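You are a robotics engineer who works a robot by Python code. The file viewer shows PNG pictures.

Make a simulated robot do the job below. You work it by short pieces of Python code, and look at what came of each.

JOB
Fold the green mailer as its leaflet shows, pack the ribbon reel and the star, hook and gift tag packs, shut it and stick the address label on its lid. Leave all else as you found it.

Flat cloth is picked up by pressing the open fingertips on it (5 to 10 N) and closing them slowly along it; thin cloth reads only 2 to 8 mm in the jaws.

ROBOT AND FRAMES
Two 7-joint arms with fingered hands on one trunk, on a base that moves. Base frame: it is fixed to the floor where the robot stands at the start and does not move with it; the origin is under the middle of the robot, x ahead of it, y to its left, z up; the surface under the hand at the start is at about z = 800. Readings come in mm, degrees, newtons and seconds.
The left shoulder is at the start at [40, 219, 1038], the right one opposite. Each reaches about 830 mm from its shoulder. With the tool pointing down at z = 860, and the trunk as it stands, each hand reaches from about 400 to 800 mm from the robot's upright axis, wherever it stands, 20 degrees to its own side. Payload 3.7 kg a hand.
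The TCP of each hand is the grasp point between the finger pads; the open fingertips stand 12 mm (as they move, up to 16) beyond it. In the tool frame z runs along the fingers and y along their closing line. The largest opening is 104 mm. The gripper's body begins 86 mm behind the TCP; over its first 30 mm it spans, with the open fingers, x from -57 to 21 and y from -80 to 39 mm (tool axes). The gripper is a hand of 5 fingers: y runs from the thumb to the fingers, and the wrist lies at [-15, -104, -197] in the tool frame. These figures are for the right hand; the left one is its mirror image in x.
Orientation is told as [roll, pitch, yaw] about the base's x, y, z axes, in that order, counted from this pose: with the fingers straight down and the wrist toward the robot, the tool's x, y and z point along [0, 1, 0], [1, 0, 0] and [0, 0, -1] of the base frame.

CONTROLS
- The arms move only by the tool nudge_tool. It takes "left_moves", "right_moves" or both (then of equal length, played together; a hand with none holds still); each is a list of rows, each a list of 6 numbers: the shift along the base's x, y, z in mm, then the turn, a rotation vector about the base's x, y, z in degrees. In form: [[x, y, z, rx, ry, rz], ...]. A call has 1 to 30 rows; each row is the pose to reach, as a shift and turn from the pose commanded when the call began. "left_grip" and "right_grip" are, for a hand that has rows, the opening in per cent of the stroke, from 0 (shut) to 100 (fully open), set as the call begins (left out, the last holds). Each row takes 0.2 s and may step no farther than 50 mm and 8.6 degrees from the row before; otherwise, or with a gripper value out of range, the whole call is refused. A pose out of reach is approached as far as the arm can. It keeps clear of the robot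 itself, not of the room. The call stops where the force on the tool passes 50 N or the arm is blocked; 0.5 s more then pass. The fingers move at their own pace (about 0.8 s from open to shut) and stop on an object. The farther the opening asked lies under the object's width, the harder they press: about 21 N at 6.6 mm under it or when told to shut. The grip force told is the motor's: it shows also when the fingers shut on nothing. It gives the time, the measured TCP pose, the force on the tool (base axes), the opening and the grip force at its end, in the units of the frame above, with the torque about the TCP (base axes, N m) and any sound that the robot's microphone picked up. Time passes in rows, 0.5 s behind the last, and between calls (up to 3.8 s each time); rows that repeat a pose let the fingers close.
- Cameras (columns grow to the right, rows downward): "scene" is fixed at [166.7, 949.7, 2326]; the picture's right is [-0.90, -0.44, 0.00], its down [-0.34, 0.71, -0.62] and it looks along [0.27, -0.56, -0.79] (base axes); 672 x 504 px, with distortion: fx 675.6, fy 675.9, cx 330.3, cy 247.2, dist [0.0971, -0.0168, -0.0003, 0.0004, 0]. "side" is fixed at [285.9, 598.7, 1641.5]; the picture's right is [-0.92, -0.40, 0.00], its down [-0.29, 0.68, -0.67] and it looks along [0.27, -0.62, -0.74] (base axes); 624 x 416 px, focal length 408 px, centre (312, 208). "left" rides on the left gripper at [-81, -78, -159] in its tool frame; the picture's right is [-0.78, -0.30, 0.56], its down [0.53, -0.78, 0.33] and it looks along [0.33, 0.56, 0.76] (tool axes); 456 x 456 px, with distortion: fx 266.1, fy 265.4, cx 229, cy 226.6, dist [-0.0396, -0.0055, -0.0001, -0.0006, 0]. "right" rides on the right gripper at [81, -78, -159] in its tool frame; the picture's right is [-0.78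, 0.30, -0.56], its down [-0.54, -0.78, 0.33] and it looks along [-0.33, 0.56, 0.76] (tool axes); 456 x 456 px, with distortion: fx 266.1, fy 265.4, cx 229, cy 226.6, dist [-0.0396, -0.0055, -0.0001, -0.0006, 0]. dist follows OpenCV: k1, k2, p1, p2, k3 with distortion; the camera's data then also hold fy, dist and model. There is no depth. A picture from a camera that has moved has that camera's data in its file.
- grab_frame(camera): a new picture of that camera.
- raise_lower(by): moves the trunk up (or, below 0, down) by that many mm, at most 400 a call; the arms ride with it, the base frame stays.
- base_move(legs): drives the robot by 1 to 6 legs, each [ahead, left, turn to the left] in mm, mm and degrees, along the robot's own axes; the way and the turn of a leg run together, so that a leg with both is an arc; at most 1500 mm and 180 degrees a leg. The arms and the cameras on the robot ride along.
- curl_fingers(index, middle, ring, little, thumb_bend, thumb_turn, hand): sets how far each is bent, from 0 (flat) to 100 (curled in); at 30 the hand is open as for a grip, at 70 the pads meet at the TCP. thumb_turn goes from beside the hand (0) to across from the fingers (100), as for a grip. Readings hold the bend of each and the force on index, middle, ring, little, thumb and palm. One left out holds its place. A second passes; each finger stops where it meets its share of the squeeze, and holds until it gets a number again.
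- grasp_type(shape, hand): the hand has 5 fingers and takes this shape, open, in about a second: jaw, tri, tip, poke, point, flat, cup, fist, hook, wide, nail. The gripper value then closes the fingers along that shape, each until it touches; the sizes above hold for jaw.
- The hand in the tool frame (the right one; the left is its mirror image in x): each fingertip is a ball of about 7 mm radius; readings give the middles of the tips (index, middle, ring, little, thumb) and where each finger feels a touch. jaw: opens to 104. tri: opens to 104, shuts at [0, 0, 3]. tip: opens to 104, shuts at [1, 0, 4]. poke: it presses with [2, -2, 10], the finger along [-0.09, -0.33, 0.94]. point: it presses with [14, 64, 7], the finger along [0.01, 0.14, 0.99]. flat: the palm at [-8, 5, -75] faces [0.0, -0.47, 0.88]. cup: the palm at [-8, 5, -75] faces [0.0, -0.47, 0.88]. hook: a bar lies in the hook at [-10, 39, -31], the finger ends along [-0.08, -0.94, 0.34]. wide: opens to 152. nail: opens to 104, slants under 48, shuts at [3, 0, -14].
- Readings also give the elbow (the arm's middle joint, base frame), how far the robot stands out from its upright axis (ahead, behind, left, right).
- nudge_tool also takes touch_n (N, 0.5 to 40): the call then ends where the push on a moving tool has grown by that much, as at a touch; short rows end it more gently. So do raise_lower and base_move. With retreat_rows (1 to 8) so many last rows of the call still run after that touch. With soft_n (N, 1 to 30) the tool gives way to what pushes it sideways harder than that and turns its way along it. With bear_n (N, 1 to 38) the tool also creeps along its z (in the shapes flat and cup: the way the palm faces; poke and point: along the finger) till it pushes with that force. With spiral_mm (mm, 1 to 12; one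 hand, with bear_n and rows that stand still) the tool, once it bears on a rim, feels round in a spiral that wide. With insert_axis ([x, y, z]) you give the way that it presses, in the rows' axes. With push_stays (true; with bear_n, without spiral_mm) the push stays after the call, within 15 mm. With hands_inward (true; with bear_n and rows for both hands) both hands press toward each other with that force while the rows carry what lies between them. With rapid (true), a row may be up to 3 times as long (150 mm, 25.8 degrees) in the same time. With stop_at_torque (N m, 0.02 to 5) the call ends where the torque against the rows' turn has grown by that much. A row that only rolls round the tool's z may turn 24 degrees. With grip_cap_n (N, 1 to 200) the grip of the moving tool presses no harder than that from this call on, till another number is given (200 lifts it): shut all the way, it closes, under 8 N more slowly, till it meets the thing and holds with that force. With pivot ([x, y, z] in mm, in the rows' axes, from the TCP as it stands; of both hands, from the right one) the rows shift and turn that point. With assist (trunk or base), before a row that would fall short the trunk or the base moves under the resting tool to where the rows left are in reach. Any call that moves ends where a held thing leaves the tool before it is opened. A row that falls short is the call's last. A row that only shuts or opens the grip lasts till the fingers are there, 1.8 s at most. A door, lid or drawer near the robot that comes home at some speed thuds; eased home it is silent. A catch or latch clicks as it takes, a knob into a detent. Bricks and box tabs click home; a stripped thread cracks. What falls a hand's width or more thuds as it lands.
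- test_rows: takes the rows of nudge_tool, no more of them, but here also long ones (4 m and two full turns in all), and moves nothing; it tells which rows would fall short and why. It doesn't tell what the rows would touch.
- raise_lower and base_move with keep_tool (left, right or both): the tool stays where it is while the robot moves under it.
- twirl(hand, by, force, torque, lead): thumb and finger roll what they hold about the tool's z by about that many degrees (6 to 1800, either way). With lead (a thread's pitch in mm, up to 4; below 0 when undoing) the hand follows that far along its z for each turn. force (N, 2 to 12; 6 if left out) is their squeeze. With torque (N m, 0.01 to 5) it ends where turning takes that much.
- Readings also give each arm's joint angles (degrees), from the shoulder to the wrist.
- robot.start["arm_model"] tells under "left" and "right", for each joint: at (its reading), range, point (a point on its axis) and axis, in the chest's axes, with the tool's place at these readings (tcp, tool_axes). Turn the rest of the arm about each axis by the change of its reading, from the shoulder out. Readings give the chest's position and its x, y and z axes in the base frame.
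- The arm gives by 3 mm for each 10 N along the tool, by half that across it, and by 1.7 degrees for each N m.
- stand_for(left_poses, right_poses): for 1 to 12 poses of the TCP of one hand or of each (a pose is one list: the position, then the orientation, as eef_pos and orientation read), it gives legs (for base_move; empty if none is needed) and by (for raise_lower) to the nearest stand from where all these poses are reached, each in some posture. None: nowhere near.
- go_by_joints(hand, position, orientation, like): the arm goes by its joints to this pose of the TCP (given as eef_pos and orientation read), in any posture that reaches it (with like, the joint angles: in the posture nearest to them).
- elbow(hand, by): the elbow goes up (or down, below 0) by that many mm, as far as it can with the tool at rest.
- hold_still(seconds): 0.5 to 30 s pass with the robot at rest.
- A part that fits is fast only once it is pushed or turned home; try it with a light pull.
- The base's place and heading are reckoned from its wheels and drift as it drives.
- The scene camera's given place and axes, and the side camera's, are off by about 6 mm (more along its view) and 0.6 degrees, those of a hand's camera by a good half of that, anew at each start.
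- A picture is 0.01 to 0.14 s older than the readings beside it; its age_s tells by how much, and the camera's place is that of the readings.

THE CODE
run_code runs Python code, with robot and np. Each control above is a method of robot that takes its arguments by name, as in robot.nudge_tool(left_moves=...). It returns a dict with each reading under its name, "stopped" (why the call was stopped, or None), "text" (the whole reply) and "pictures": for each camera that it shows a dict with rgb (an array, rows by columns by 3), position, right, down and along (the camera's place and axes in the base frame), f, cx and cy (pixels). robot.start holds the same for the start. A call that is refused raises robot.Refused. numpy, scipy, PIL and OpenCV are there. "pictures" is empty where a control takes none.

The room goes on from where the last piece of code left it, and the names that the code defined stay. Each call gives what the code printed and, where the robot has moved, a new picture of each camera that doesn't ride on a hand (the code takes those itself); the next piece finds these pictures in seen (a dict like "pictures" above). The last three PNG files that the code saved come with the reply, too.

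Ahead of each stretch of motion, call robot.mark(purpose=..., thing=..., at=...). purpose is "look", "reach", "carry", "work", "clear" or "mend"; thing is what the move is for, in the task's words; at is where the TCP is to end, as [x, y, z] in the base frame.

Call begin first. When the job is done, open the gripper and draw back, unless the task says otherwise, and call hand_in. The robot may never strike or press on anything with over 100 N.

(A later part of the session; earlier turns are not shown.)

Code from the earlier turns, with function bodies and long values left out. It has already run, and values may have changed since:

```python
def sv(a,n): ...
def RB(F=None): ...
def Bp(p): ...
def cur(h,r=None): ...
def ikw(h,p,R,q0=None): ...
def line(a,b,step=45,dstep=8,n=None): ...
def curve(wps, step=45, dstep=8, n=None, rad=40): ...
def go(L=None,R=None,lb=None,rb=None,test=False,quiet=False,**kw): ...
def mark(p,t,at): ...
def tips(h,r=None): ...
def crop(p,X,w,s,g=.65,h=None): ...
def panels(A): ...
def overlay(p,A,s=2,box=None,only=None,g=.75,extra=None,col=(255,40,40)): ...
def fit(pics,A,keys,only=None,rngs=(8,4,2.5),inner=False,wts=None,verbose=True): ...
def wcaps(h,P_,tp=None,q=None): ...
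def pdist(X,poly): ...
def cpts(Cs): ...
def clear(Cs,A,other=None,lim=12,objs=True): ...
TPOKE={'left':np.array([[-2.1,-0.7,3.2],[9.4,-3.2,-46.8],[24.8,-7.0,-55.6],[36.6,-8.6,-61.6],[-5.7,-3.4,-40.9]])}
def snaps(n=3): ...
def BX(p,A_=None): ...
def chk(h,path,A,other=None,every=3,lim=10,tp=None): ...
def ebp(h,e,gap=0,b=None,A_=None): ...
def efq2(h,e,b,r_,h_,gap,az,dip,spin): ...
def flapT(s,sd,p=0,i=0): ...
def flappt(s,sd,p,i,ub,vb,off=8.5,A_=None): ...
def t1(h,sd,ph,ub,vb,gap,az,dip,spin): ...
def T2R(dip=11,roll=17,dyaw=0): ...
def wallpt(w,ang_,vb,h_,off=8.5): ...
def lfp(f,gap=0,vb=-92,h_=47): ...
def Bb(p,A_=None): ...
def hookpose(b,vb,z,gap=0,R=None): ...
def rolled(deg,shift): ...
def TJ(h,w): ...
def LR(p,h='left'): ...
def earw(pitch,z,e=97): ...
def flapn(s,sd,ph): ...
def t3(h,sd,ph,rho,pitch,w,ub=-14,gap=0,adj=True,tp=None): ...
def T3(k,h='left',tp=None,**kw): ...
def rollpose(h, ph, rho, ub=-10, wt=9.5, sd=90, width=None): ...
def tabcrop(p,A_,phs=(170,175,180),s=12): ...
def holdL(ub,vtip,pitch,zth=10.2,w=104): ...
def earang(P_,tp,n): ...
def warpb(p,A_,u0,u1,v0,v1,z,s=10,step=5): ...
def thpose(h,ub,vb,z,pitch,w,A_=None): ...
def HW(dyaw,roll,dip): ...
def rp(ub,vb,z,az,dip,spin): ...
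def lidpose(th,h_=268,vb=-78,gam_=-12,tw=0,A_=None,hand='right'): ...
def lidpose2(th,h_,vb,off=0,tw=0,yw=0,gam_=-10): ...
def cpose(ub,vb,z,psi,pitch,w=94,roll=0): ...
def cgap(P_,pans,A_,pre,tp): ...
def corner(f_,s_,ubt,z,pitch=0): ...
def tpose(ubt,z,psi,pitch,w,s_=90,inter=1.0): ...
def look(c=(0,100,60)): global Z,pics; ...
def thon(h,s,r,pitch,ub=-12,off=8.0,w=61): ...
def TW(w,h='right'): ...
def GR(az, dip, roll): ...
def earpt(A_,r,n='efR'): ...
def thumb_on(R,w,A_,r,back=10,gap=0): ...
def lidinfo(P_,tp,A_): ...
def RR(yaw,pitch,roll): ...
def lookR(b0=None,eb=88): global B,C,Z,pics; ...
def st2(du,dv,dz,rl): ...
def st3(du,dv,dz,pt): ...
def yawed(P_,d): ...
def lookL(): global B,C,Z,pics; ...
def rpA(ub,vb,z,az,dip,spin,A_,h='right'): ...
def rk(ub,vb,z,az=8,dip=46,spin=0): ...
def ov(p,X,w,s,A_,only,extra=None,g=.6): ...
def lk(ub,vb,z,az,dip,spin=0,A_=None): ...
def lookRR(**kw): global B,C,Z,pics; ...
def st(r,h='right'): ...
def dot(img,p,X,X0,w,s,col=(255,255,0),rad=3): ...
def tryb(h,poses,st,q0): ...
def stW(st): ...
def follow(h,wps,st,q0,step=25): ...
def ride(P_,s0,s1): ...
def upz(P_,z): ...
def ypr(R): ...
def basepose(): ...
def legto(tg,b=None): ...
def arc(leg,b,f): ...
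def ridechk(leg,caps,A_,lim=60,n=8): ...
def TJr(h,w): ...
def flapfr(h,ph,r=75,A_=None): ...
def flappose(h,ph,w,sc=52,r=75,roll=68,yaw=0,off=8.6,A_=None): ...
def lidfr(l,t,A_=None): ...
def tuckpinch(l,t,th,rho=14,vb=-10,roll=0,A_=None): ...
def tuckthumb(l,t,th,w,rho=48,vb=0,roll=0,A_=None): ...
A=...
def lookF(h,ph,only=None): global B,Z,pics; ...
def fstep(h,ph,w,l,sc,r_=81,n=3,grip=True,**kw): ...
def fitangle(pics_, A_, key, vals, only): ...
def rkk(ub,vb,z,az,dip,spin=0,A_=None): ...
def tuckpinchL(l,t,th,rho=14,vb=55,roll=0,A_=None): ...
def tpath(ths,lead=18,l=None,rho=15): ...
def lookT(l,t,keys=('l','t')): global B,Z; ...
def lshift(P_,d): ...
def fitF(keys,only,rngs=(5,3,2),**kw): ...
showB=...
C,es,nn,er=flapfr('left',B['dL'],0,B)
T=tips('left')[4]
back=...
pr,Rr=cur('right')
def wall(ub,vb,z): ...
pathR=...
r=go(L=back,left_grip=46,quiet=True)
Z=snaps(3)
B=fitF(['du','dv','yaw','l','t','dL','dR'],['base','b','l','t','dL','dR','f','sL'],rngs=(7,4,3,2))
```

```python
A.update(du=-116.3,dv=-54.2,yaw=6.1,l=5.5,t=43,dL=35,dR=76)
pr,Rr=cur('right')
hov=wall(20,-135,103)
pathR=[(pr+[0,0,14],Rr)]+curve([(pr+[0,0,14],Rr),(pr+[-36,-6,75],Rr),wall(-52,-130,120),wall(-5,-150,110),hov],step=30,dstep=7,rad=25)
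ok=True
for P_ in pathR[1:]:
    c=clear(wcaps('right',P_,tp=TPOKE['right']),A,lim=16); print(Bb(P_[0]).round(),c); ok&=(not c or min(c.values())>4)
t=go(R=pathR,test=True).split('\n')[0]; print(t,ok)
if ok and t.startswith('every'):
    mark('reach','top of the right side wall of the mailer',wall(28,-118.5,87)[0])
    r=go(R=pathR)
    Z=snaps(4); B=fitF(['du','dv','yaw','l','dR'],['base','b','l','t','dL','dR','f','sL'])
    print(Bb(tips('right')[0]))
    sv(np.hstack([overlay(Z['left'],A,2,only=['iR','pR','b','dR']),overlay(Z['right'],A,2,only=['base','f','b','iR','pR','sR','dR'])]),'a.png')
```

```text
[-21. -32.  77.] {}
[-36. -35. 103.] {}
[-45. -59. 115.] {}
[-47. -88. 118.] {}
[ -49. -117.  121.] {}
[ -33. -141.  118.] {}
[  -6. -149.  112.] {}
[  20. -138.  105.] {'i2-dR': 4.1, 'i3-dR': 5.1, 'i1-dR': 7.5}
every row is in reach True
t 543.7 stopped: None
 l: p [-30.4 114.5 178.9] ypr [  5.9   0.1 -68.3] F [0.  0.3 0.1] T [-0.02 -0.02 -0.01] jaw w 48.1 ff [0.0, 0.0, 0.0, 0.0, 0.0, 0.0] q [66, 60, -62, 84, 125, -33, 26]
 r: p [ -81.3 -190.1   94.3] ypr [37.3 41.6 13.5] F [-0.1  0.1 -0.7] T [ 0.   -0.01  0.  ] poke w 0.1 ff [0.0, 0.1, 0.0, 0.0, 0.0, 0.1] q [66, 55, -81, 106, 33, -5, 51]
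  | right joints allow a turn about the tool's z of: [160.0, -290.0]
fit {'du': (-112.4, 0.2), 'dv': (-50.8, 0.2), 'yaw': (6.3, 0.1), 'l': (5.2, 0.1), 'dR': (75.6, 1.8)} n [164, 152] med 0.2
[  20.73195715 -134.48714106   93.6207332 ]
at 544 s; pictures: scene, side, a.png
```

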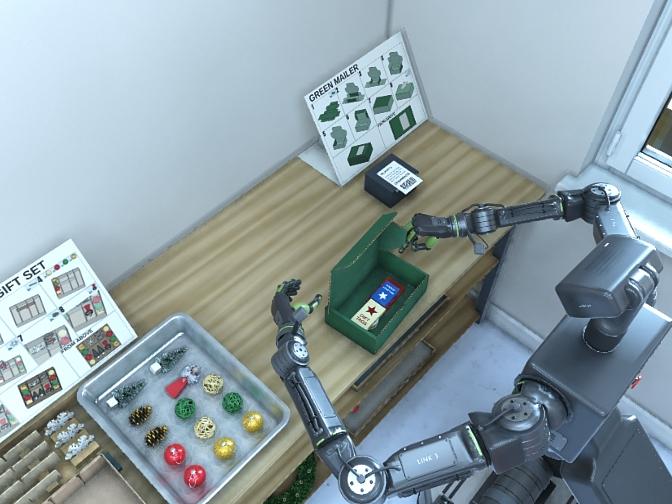

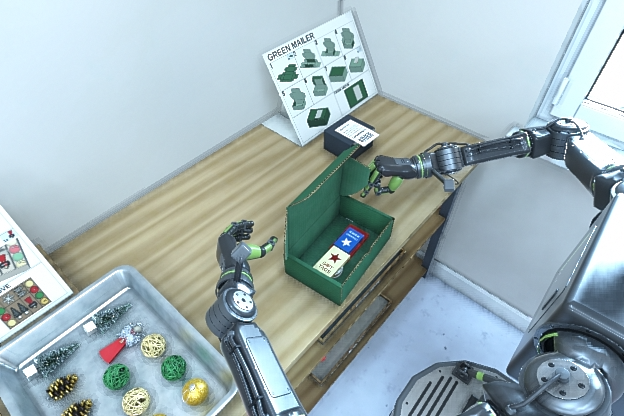

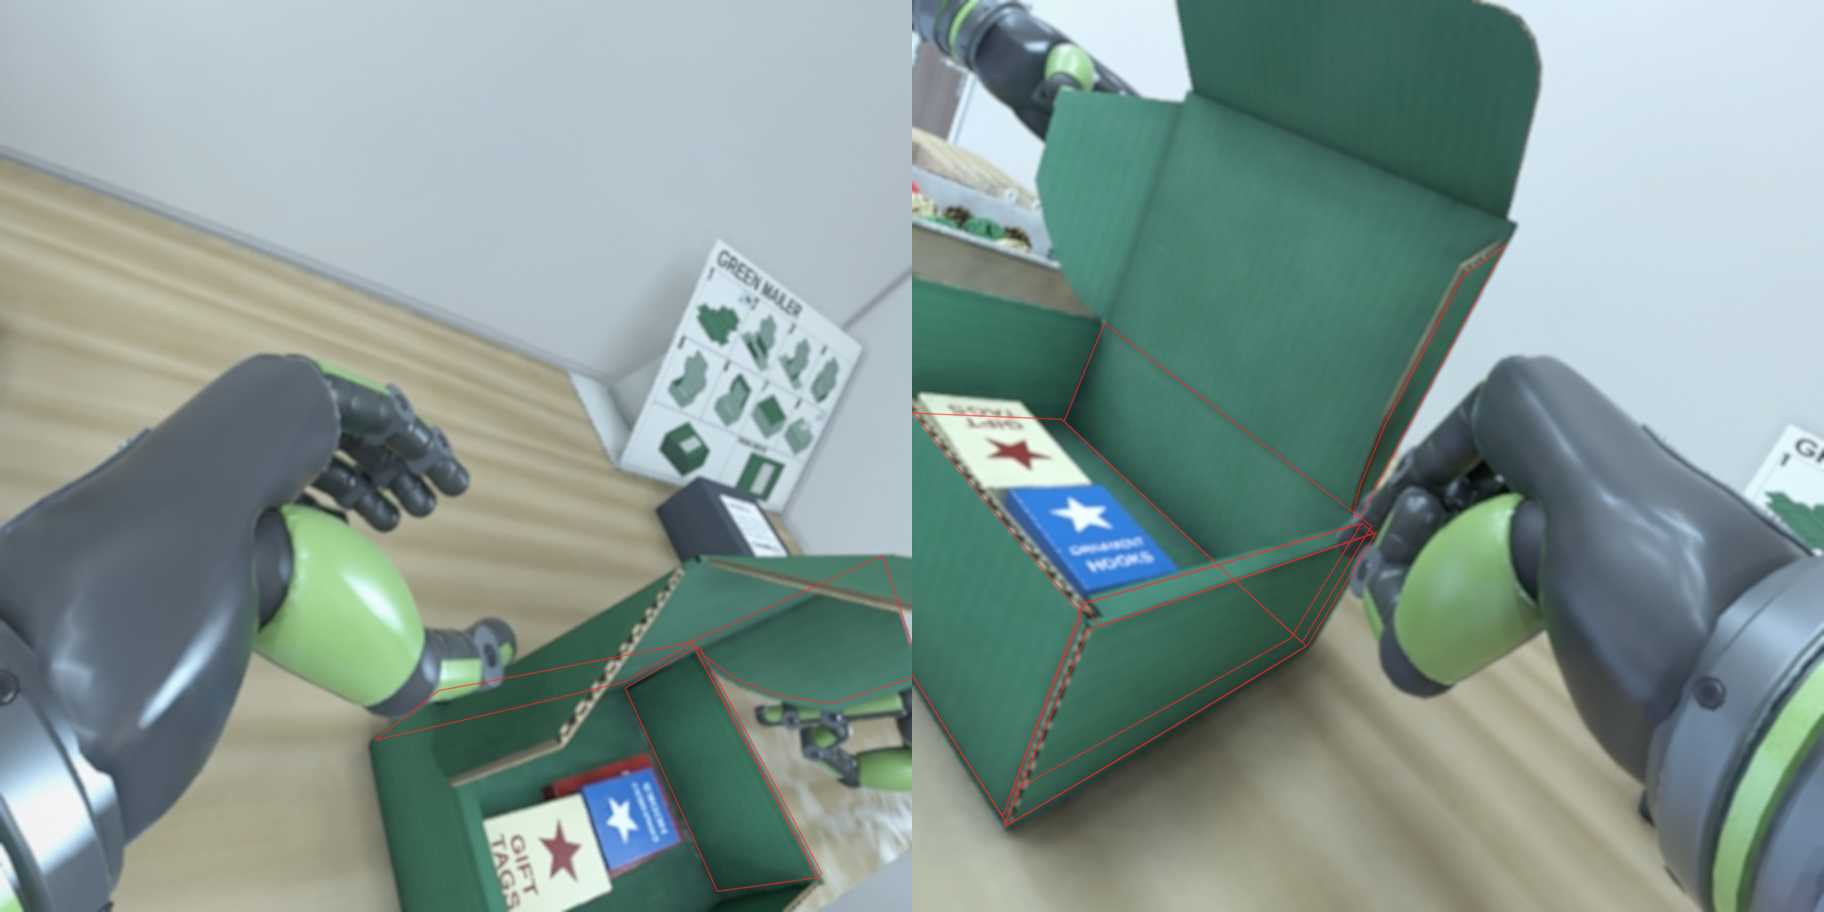

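```python
Z=snaps(3); showB(A)
sv(np.hstack([Z['scene']['rgb'][:416,:,:],Z['side']['rgb']]),'c.png')
```

```text
at 544 s; pictures: a.png, b.png, c.png
```

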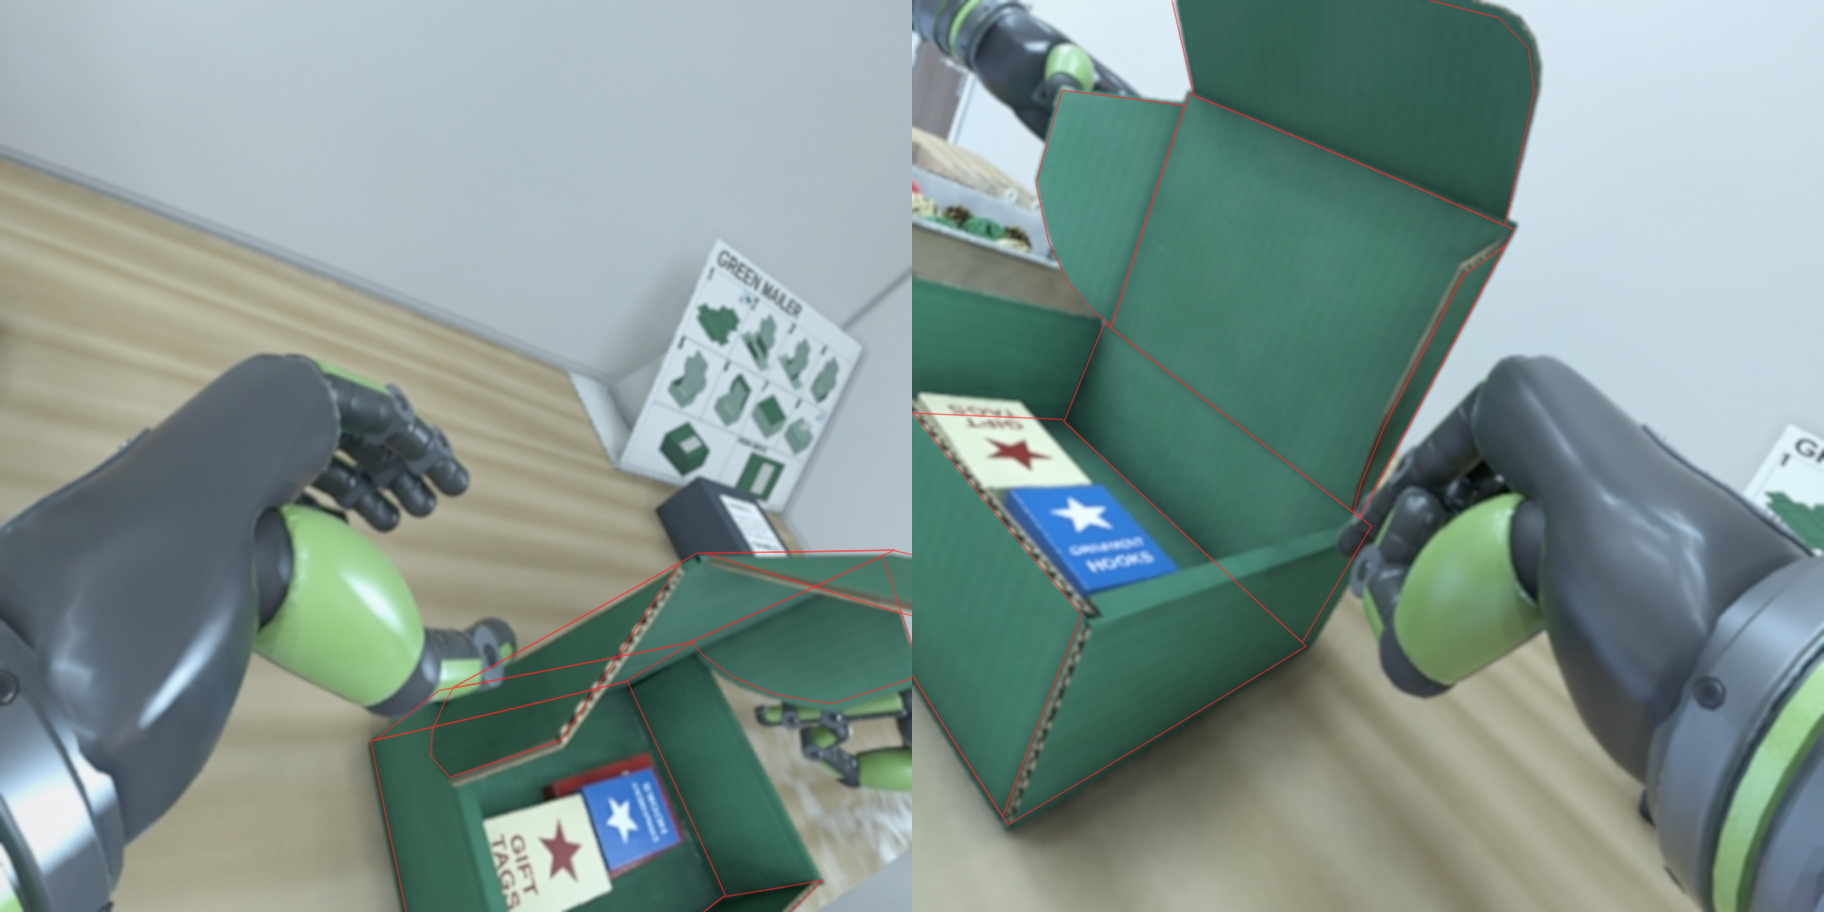

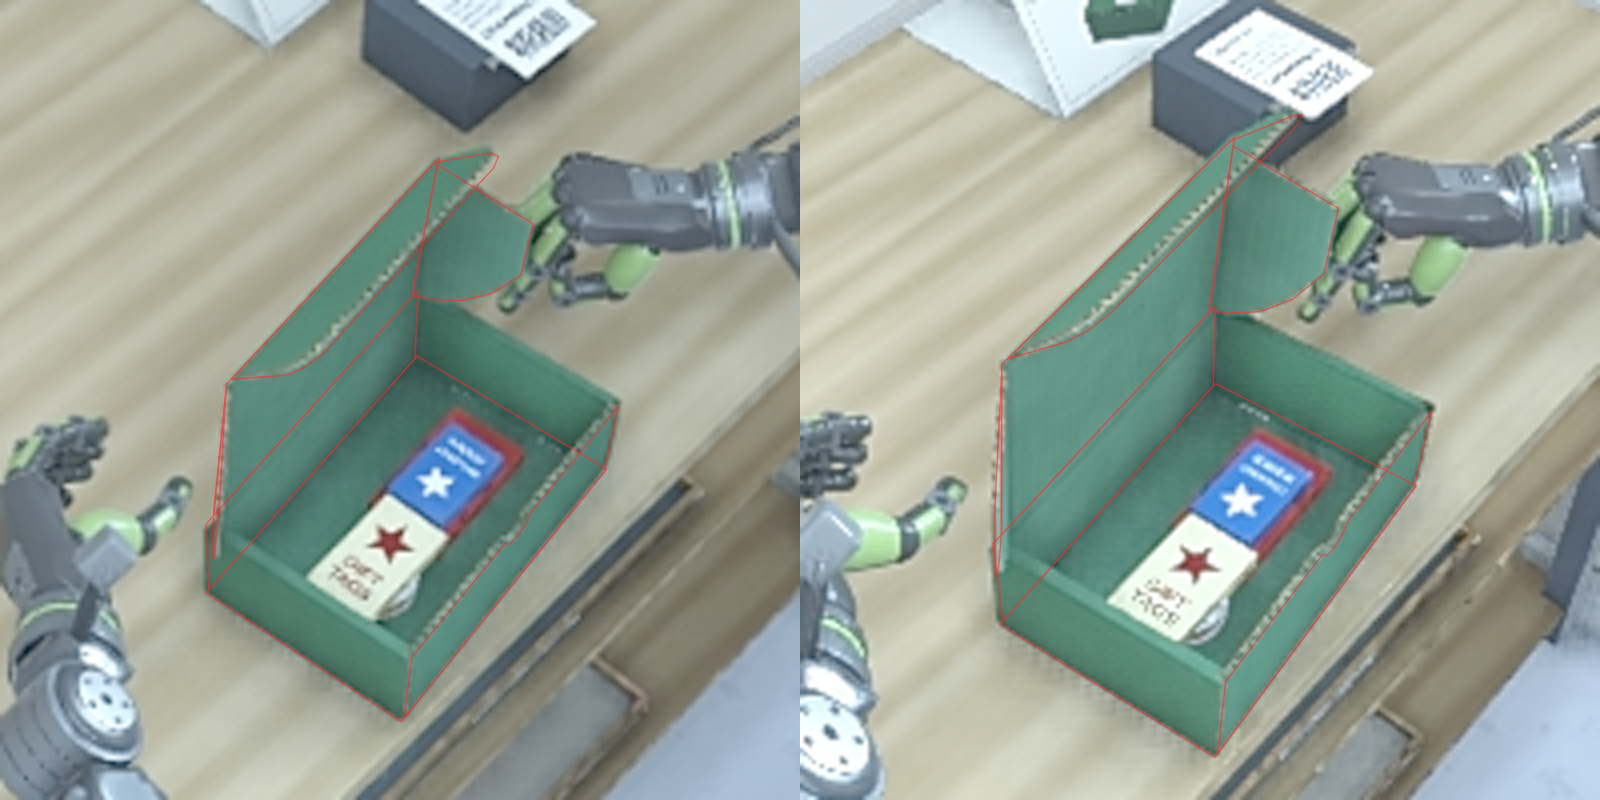

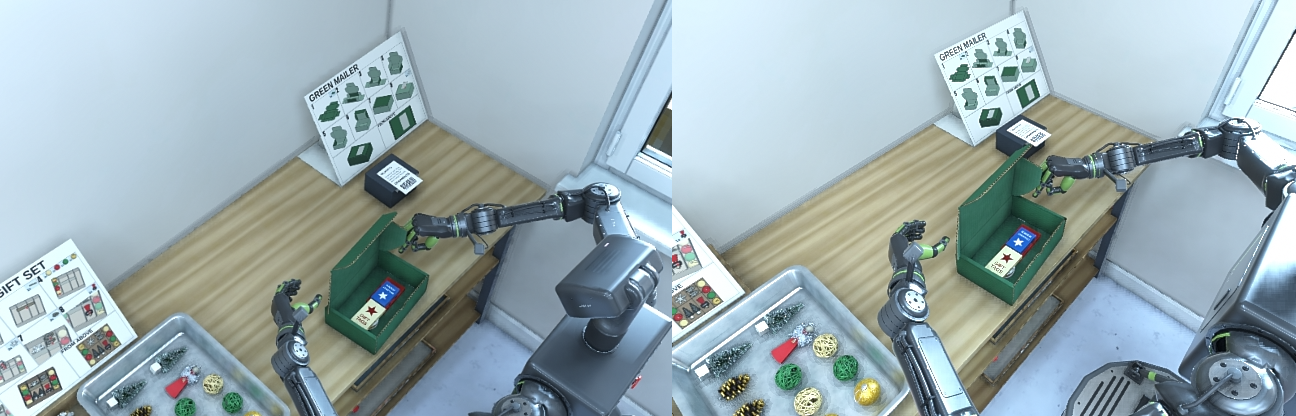

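```python
def flapmin(h,P_,l,tp=None,q=None):
    X,r,nm=cpts(wcaps(h,P_,tp=tp,q=q)); n='dR' if h=='right' else 'dL'
    best=None
    for ph in np.arange(120,30,-1.):
        d=pdist(X,panels({**A,'l':l,n:ph})[n])-r-1.2
        if d.min()<0: return ph+1,nm[d.argmin()]
    return None
for (ub,vb,z) in [(28,-118.5,92),(28,-118.5,87),(28,-117.5,87),(35,-117.5,87),(42,-117.5,87),(20,-117.5,87)]:
    P_=wall(ub,vb,z)
    print((ub,vb,z),[(l,flapmin('right',P_,l)) for l in (5.5,10,15,20,25,30,40,50)])
```

```text
(28, -118.5, 92) [(5.5, (np.float64(91.0), 'i2')), (10, (np.float64(91.0), 'i2')), (15, (np.float64(91.0), 'i3')), (20, (np.float64(92.0), 'i3')), (25, (np.float64(92.0), 'i3')), (30, (np.float64(92.0), 'i3')), (40, (np.float64(92.0), 'i3')), (50, (np.float64(93.0), 'i3'))]
(28, -118.5, 87) [(5.5, (np.float64(91.0), 'i2')), (10, (np.float64(91.0), 'i2')), (15, (np.float64(91.0), 'i2')), (20, (np.float64(91.0), 'i3')), (25, (np.float64(92.0), 'i3')), (30, (np.float64(92.0), 'i3')), (40, (np.float64(92.0), 'i3')), (50, (np.float64(93.0), 'i3'))]
(28, -117.5, 87) [(5.5, (np.float64(92.0), 'i2')), (10, (np.float64(92.0), 'i2')), (15, (np.float64(92.0), 'i2')), (20, (np.float64(93.0), 'i3')), (25, (np.float64(93.0), 'i3')), (30, (np.float64(93.0), 'i3')), (40, (np.float64(94.0), 'i3')), (50, (np.float64(97.0), 'i2'))]
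(35, -117.5, 87) [(5.5, (np.float64(92.0), 'i2')), (10, (np.float64(92.0), 'i2')), (15, (np.float64(93.0), 'i3')), (20, (np.float64(94.0), 'i3')), (25, (np.float64(94.0), 'i3')), (30, (np.float64(94.0), 'i3')), (40, (np.float64(95.0), 'i2')), (50, (np.float64(100.0), 'i2'))]
(42, -117.5, 87) [(5.5, (np.float64(93.0), 'i2')), (10, (np.float64(93.0), 'i3')), (15, (np.float64(94.0), 'i3')), (20, (np.float64(94.0), 'i3')), (25, (np.float64(94.0), 'i3')), (30, (np.float64(95.0), 'i3')), (40, (np.float64(97.0), 'i2')), (50, (np.float64(121.0), 'i2'))]
(20, -117.5, 87) [(5.5, (np.float64(89.0), 'i2')), (10, (np.float64(92.0), 'i2')), (15, (np.float64(92.0), 'i2')), (20, (np.float64(92.0), 'i2')), (25, (np.float64(93.0), 'i3')), (30, (np.float64(93.0), 'i3')), (40, (np.float64(93.0), 'i3')), (50, (np.float64(95.0), 'i2'))]
at 544 s; pictures: none, as the robot has not moved
```

```python
P_=wall(28,-118.5,91.5)
mark('work','green mailer: hold the right wall and guide the right dust flap',wall(28,-118.5,86)[0])
path=line(cur('right'),P_,n=3)
print(go(R=path,test=True))
r=go(R=path,quiet=True)
print(r['stopped'],Bb(tips('right')[0]).round(1),r['right_ft_force'],r['right_finger forces'])
Z=snaps(3)
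B=fit([Z['left'],Z['right']],{**A,'dR':88},['du','dv','yaw','l'],rngs=(4,3,2),only=['base','f','b','l'])
print({k:round(B[k],1) for k in ('du','dv','yaw','l','dR')})
showB(B)
```

```text
every row is in reach
right fingertips at the last pose, as now bent (base frame): [[469.0, -106.0, 893.0], [444.0, -139.0, 924.0], [445.0, -157.0, 925.0], [445.0, -171.0, 926.0], [441.0, -123.0, 923.0]]
None [  28.9 -118.    93.9] [0.7, -0.6, -0.1] [0.1, 0.0, 0.0, 0.0, 0.0, 0.0]
fit {'du': (-117.4, 0.5), 'dv': (-55.3, 0.5), 'yaw': (6.3, 0.2), 'l': (4.7, 0.2)} n [32, 9] med 0.26
{'du': -117.4, 'dv': -55.3, 'yaw': 6.3, 'l': 4.7, 'dR': 88}
at 545 s; pictures: scene, side, a.png, b.png
```

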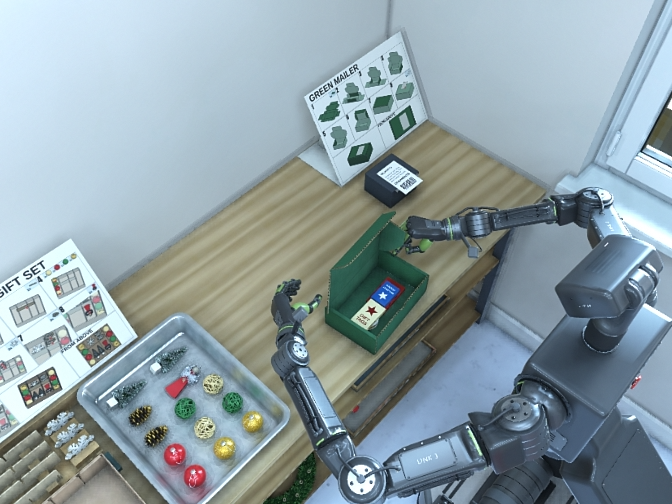

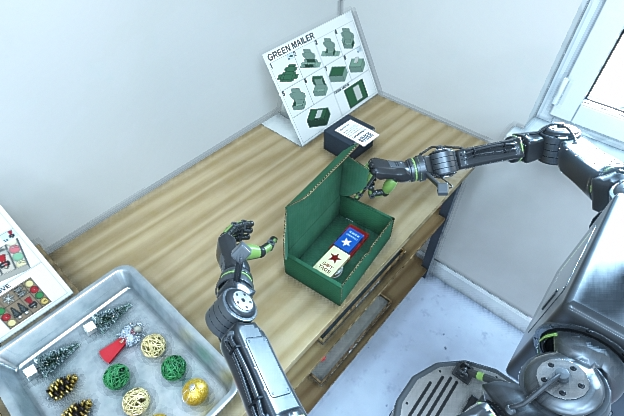

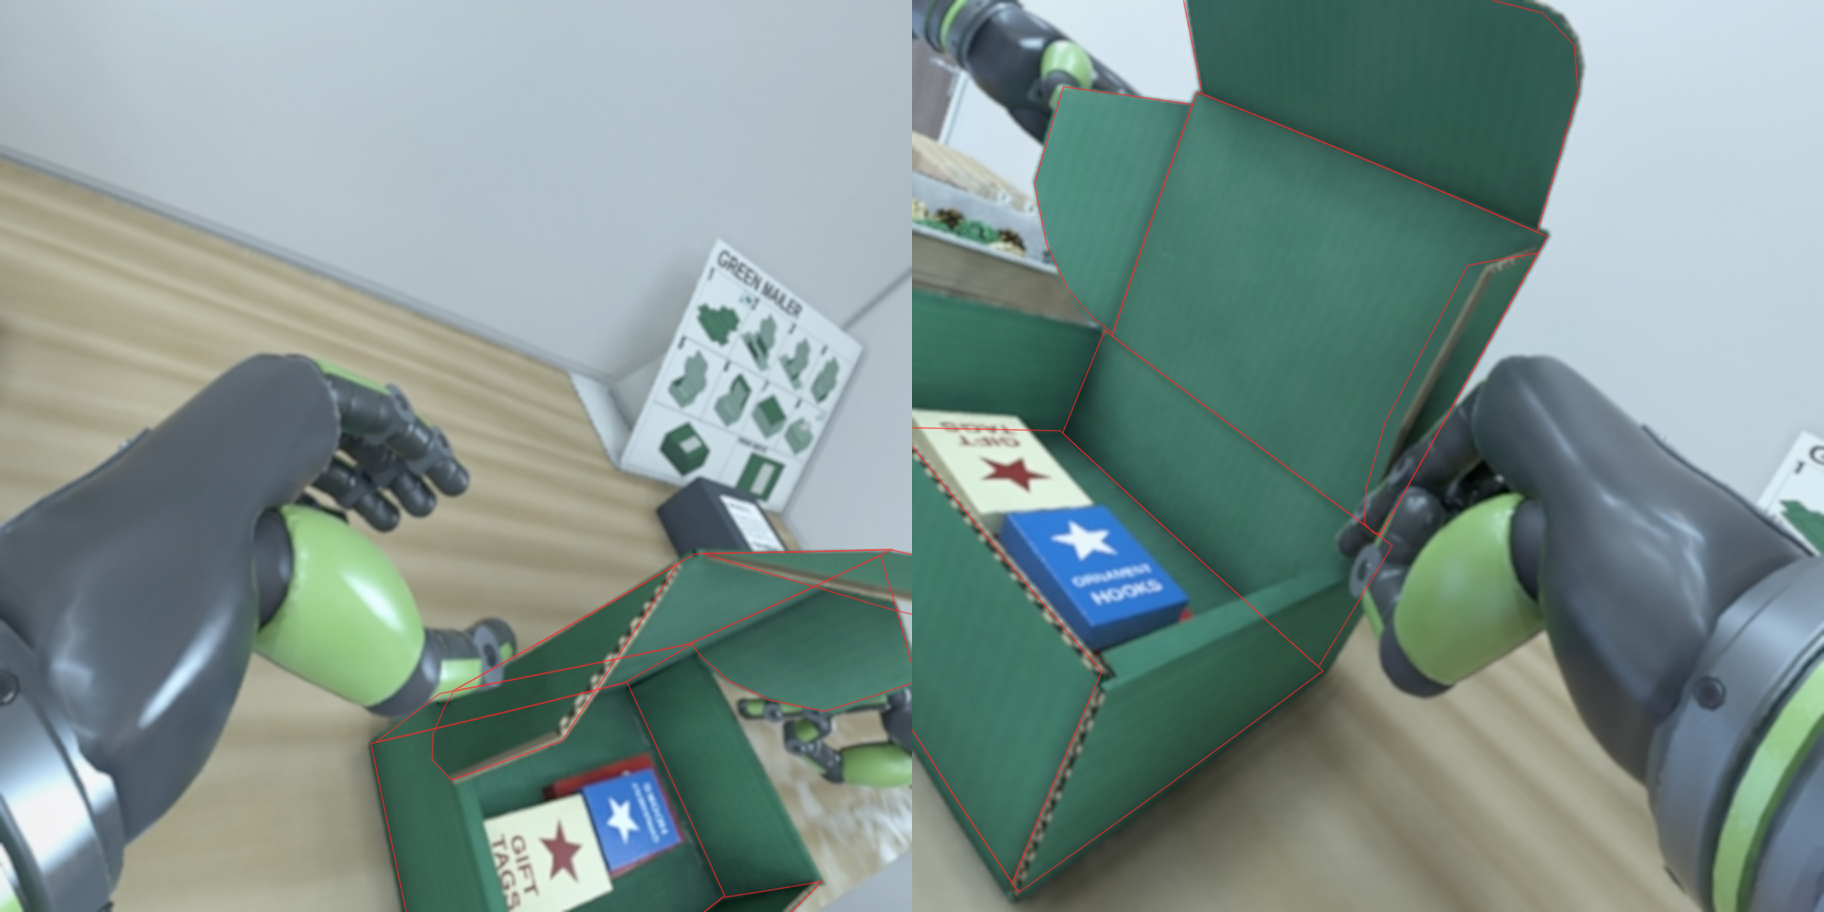

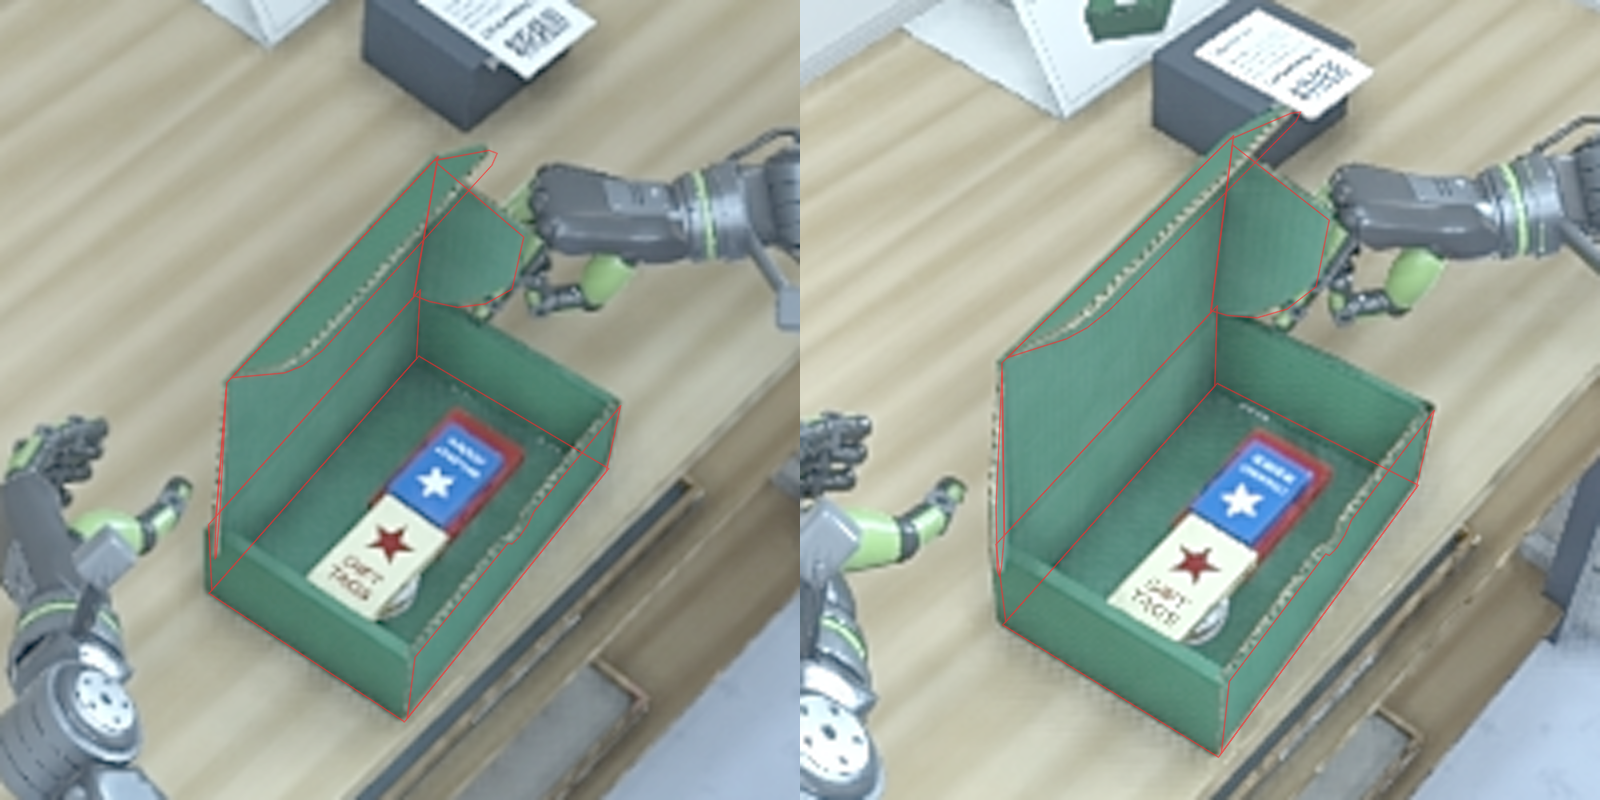

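```python
for n,a,b,r_ in wcaps('right',cur('right')):
    if n[0]=='i': print(n,Bb(a).round(1),Bb(b).round(1),r_)
for c in ('left','right'):
    Bq=fit([Z[c]],{**A,'dR':84},['du','dv','yaw','l','dR'],rngs=(4,3,2),only=['base','f','b','l','dR'])
Bq=fitF(['du','dv','yaw','l','dR'],['base','f','b','l','dR'],dR=84)
```

```text
i1 [   4.3 -144.2  171.8] [  24.  -125.6  135.5] 8.5
i2 [  24.  -125.6  135.5] [  28.9 -119.6  111.6] 8
i3 [  28.9 -119.6  111.6] [  28.9 -118.    93.9] 7
fit {'du': (-118.4, 0.8), 'dv': (-53.2, 0.6), 'yaw': (6.4, 0.2), 'l': (4.5, 0.3), 'dR': (85.3, 4.0)} n [38] med 0.13
fit {'du': (-120.1, 1.2), 'dv': (-58.8, 1.6), 'yaw': (11.0, 1.9), 'l': (-0.4, 2.4), 'dR': (89.5, 2.3)} n [16] med 0.14
fit {'du': (-112.5, 0.2), 'dv': (-50.8, 0.3), 'yaw': (6.3, 0.1), 'l': (4.3, 0.1), 'dR': (79.0, 1.9)} n [95, 92] med 0.03
at 545 s; pictures: none, as the robot has not moved
```

```python
ex=[b for n,a,b,r_ in wcaps('right',cur('right')) if n[0]=='i']
ex+= [BX([u,v,80]) for u in (-60,-30,0,30,60) for v in (-113,-122.5)]
X=BX([30,-115,120])
im=[ov(Z['left'],X,110,7,{**A,'dR':85,'l':4.5},['dR','l'],extra=ex), ov(Z['right'],X,220,3.5,{**A,'dR':85,'l':4.5},['dR','l'],extra=ex)]
sv(np.hstack([i[:770,:770] if i.shape[1]>=770 else np.pad(i[:770],((0,max(0,770-i.shape[0])),(0,770-i.shape[1]),(0,0))) for i in im]),'a.png')
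sv(np.hstack([crop(Z['left'],X,110,7),crop(Z['right'],X,220,3.5)]),'b.png')
```

```text
at 545 s; pictures: a.png, b.png
```

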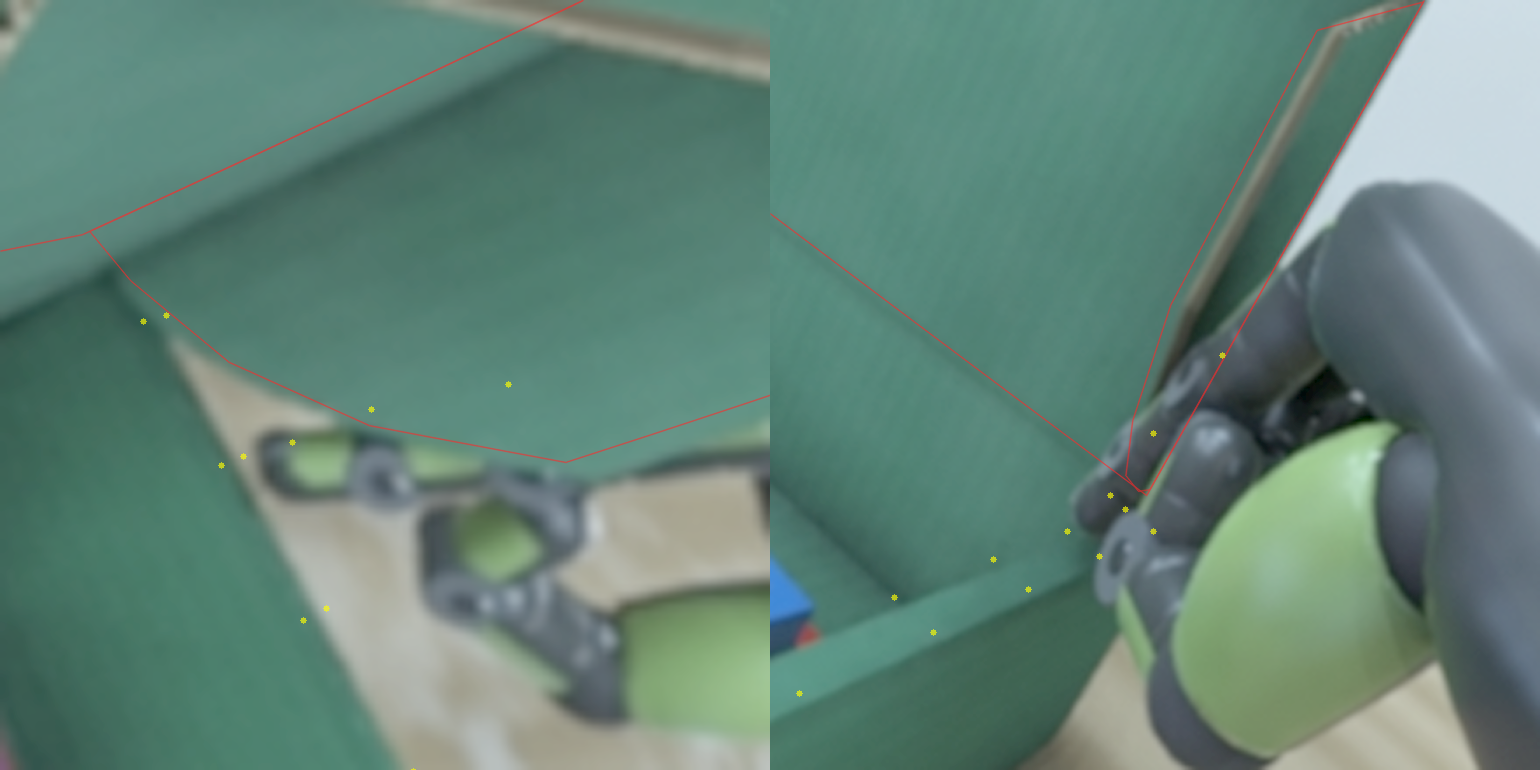

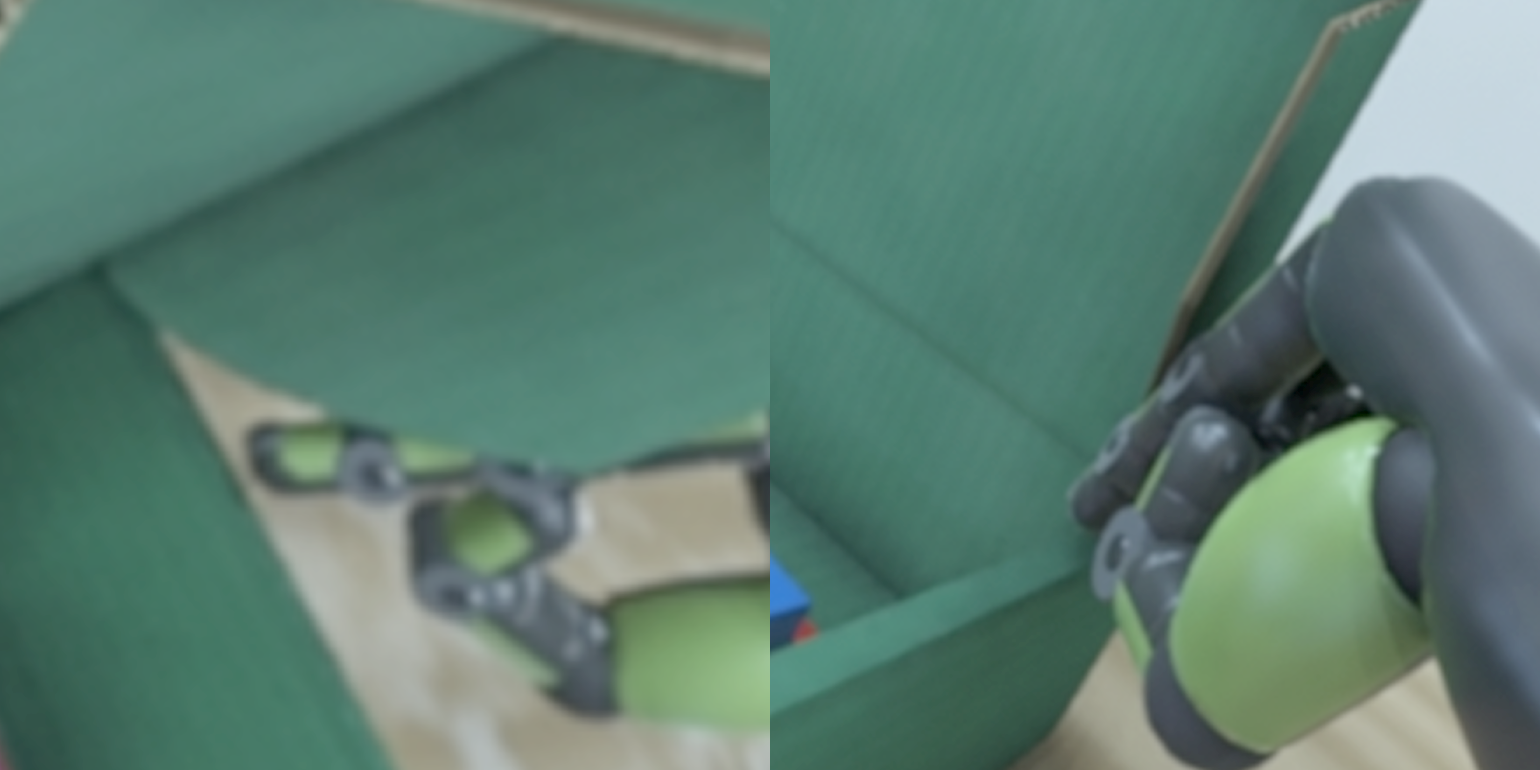

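```python
P0=cur('right')
path=[upz(P0,Bp(P0[0])[2]-d) if False else (P0[0]+np.array([0,0,-d]),P0[1]) for d in (4,7,9,11,13,15,16.5)]
r=go(R=path,quiet=True,touch_n=13)
print(r['stopped'],Bb(tips('right')[0]).round(1),np.round(np.array(r['right_ft_force'])@RB(),1),r['right_finger forces'],r['right_bend'])
Z=snaps(3)
X=BX([30,-115,120])
sv(np.hstack([crop(Z['left'],X,110,7),crop(Z['right'],X,220,3.5)]),'b.png')
```

```text
None [  28.6 -116.6   84.5] [-1.8 -1.4 11.5] [11.7, 0.0, 0.0, 0.0, 0.1, 0.1] [70.0, 93.0, 95.0, 96.0, 100.0, 100.0]
at 547 s; pictures: scene, side, b.png
```

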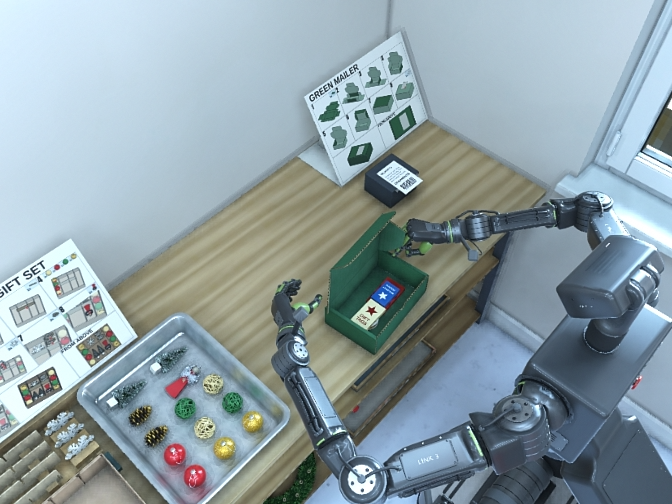

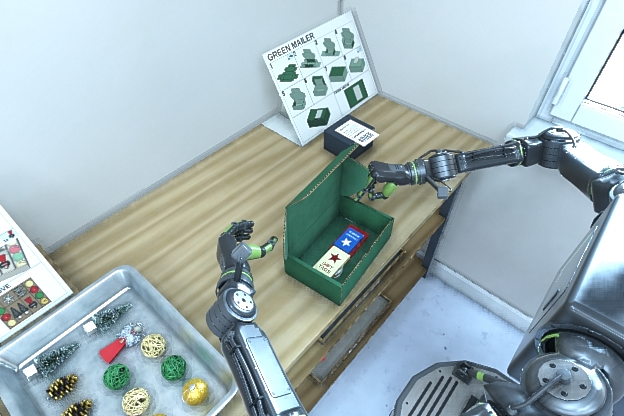

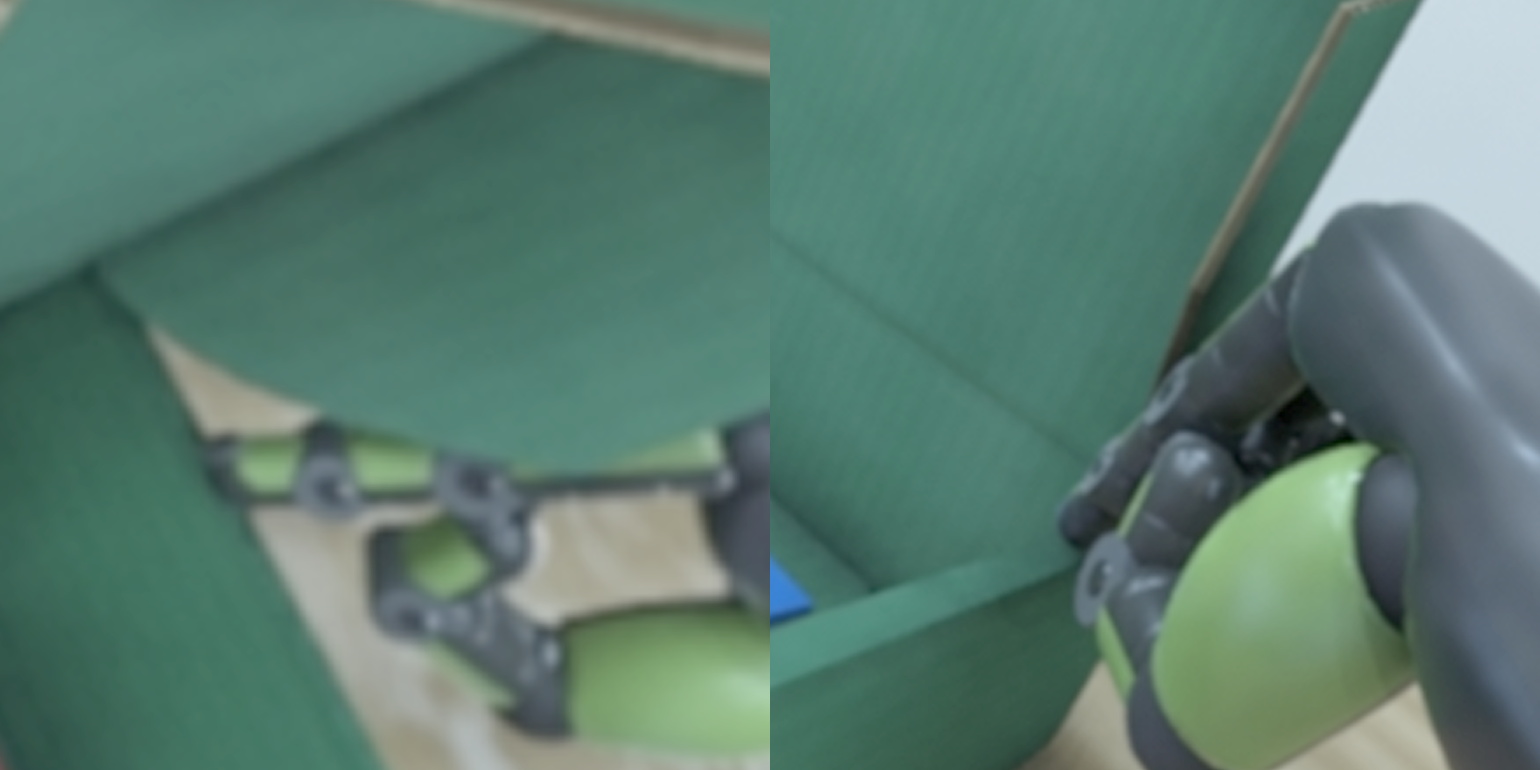

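```python
A['l']=4.5; A['dR']=81
def lidco(X,l):
    H,K,ev,el,nl,et,nt=lidfr(l,A['t']); d=np.array(X)-H
    return np.stack([d@el,d@ev,d@nl],-1)
print(lidfr(4.5,43))
print('now',lidco(np.array(tips('left')),4.5).round(1))
for yaw in (0,-10,-18):
  for ph,w,sc in ((100,37,48),(100,40,48),(98,40,50)):
    P_=flappose('left',ph,w,sc=sc,r=100,yaw=yaw)
    T_=TJr('left',w)@P_[1].T+P_[0]
    q,e,m,_=ikw('left',*P_)
    print(yaw,ph,w,lidco(T_,4.5).round(1).tolist(),'e%.0f m%.0f'%(e,m),q.round().tolist(),clear(wcaps('left',P_,tp=TJr('left',w),q=q),{**A,'dL':ph},lim=10))
```

```text
(array([-36.66324134, -45.68928566,  78.6660212 ]), array([-44.05122196, -46.47883302, 230.58443469]), array([-0.10626407,  0.99433794,  0.        ]), array([-0.04857318, -0.00519098,  0.99880614]), array([0.99315084, 0.10613721, 0.04884977]), array([-0.71285142, -0.07618184,  0.6971651 ]), array([0.69321772, 0.0740836 , 0.71691061]))
now [[100.4 152.9  58.5]
 [ 85.4 160.1  57.6]
 [ 71.  167.6  59.3]
 [ 61.1 184.4  59.5]
 [ 98.8 156.2  -3.6]]
0 100 37 [[102.5, 106.6, 3.2], [87.1, 112.6, 2.5], [73.1, 123.1, 1.8], [63.1, 139.8, 2.3], [100.0, 110.1, -48.8]] e0 m44 [53.0, 59.0, -49.0, 100.0, 98.0, -31.0, 51.0] {'i3-l': -5.0, 'm3-l': -4.6, 'm3-dL': -4.6, 'i3-dL': -3.5, 't3-dL': 0.2, 'r3-l': 5.0, 'r3-dL': 5.0}
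0 100 40 [[102.4, 106.6, 6.2], [86.9, 112.6, 5.5], [72.9, 123.1, 4.8], [62.9, 139.8, 5.3], [100.0, 110.1, -48.8]] e0 m44 [53.0, 59.0, -48.0, 100.0, 98.0, -31.0, 51.0] {'m3-l': -2.1, 'm3-dL': -2.1, 'i3-l': -2.0, 'i3-dL': -1.1, 't3-dL': 0.2, 'r3-l': 5.8, 'r3-dL': 5.8}
0 98 40 [[102.4, 108.0, 4.3], [86.9, 114.0, 3.5], [72.9, 124.5, 2.8], [62.9, 141.2, 3.3], [100.0, 111.6, -50.7]] e0 m44 [52.0, 60.0, -48.0, 100.0, 98.0, -31.0, 51.0] {'i3-l': -3.9, 'i3-dL': -3.5, 'm3-l': -2.8, 'm3-dL': -2.8, 't3-dL': 0.2, 'r3-l': 6.6, 'r3-dL': 6.6}
-10 100 37 [[102.6, 97.6, 1.8], [87.1, 103.6, 2.1], [73.0, 113.9, 3.2], [62.8, 130.2, 6.6], [100.0, 110.1, -48.8]] e0 m53 [45.0, 47.0, -28.0, 91.0, 101.0, -52.0, 35.0] {'i3-l': -6.4, 'm3-l': -6.1, 'r3-l': -3.1, 'r3-dL': -3.1, 'm3-dL': -1.5, 't3-dL': 0.2, 'i3-dL': 2.2}
-10 100 40 [[102.4, 97.1, 4.8], [86.9, 103.1, 5.1], [72.9, 113.4, 6.2], [62.7, 129.6, 9.6], [100.0, 110.1, -48.8]] e0 m54 [45.0, 46.0, -28.0, 90.0, 101.0, -52.0, 35.0] {'i3-l': -3.4, 'm3-l': -3.1, 'r3-l': -1.1, 'r3-dL': -1.1, 't3-dL': 0.2, 'm3-dL': 0.4, 'i3-dL': 4.6}
-10 98 40 [[102.4, 98.5, 2.8], [86.9, 104.5, 3.1], [72.9, 114.8, 4.3], [62.7, 131.1, 7.6], [100.0, 111.6, -50.7]] e0 m53 [45.0, 47.0, -28.0, 91.0, 101.0, -52.0, 35.0] {'i3-l': -5.4, 'm3-l': -5.1, 'm3-dL': -1.9, 'r3-l': -1.8, 'r3-dL': -1.8, 't3-dL': 0.2, 'i3-dL': 2.2}
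-18 100 37 [[102.7, 90.8, -0.4], [87.1, 96.5, 0.7], [73.0, 106.5, 3.3], [62.7, 122.0, 8.9], [100.0, 110.1, -48.8]] e0 m50 [47.0, 39.0, -23.0, 82.0, 103.0, -65.0, 26.0] {'i3-l': -7.8, 'm3-l': -7.5, 'r3-l': -4.9, 'r3-dL': -3.4, 't3-dL': 0.2, 'i2-l': 4.2, 'm3-dL': 5.1}
-18 100 40 [[102.5, 89.8, 2.4], [87.0, 95.6, 3.5], [72.9, 105.6, 6.1], [62.6, 121.1, 11.7], [100.0, 110.1, -48.8]] e0 m50 [47.0, 39.0, -23.0, 82.0, 103.0, -65.0, 26.0] {'i3-l': -5.8, 'm3-l': -4.7, 'r3-l': -2.1, 'r3-dL': -0.6, 't3-dL': 0.2, 'm3-dL': 6.7, 'i2-l': 6.9}
-18 98 40 [[102.5, 91.3, 0.5], [87.0, 97.0, 1.6], [72.9, 107.0, 4.2], [62.6, 122.5, 9.8], [100.0, 111.6, -50.7]] e0 m50 [47.0, 40.0, -23.0, 82.0, 103.0, -65.0, 26.0] {'i3-l': -7.7, 'm3-l': -6.6, 'r3-l': -4.0, 'r3-dL': -3.1, 't3-dL': 0.2, 'i2-l': 4.9, 'm3-dL': 4.9}
at 547 s; pictures: none, as the robot has not moved
```

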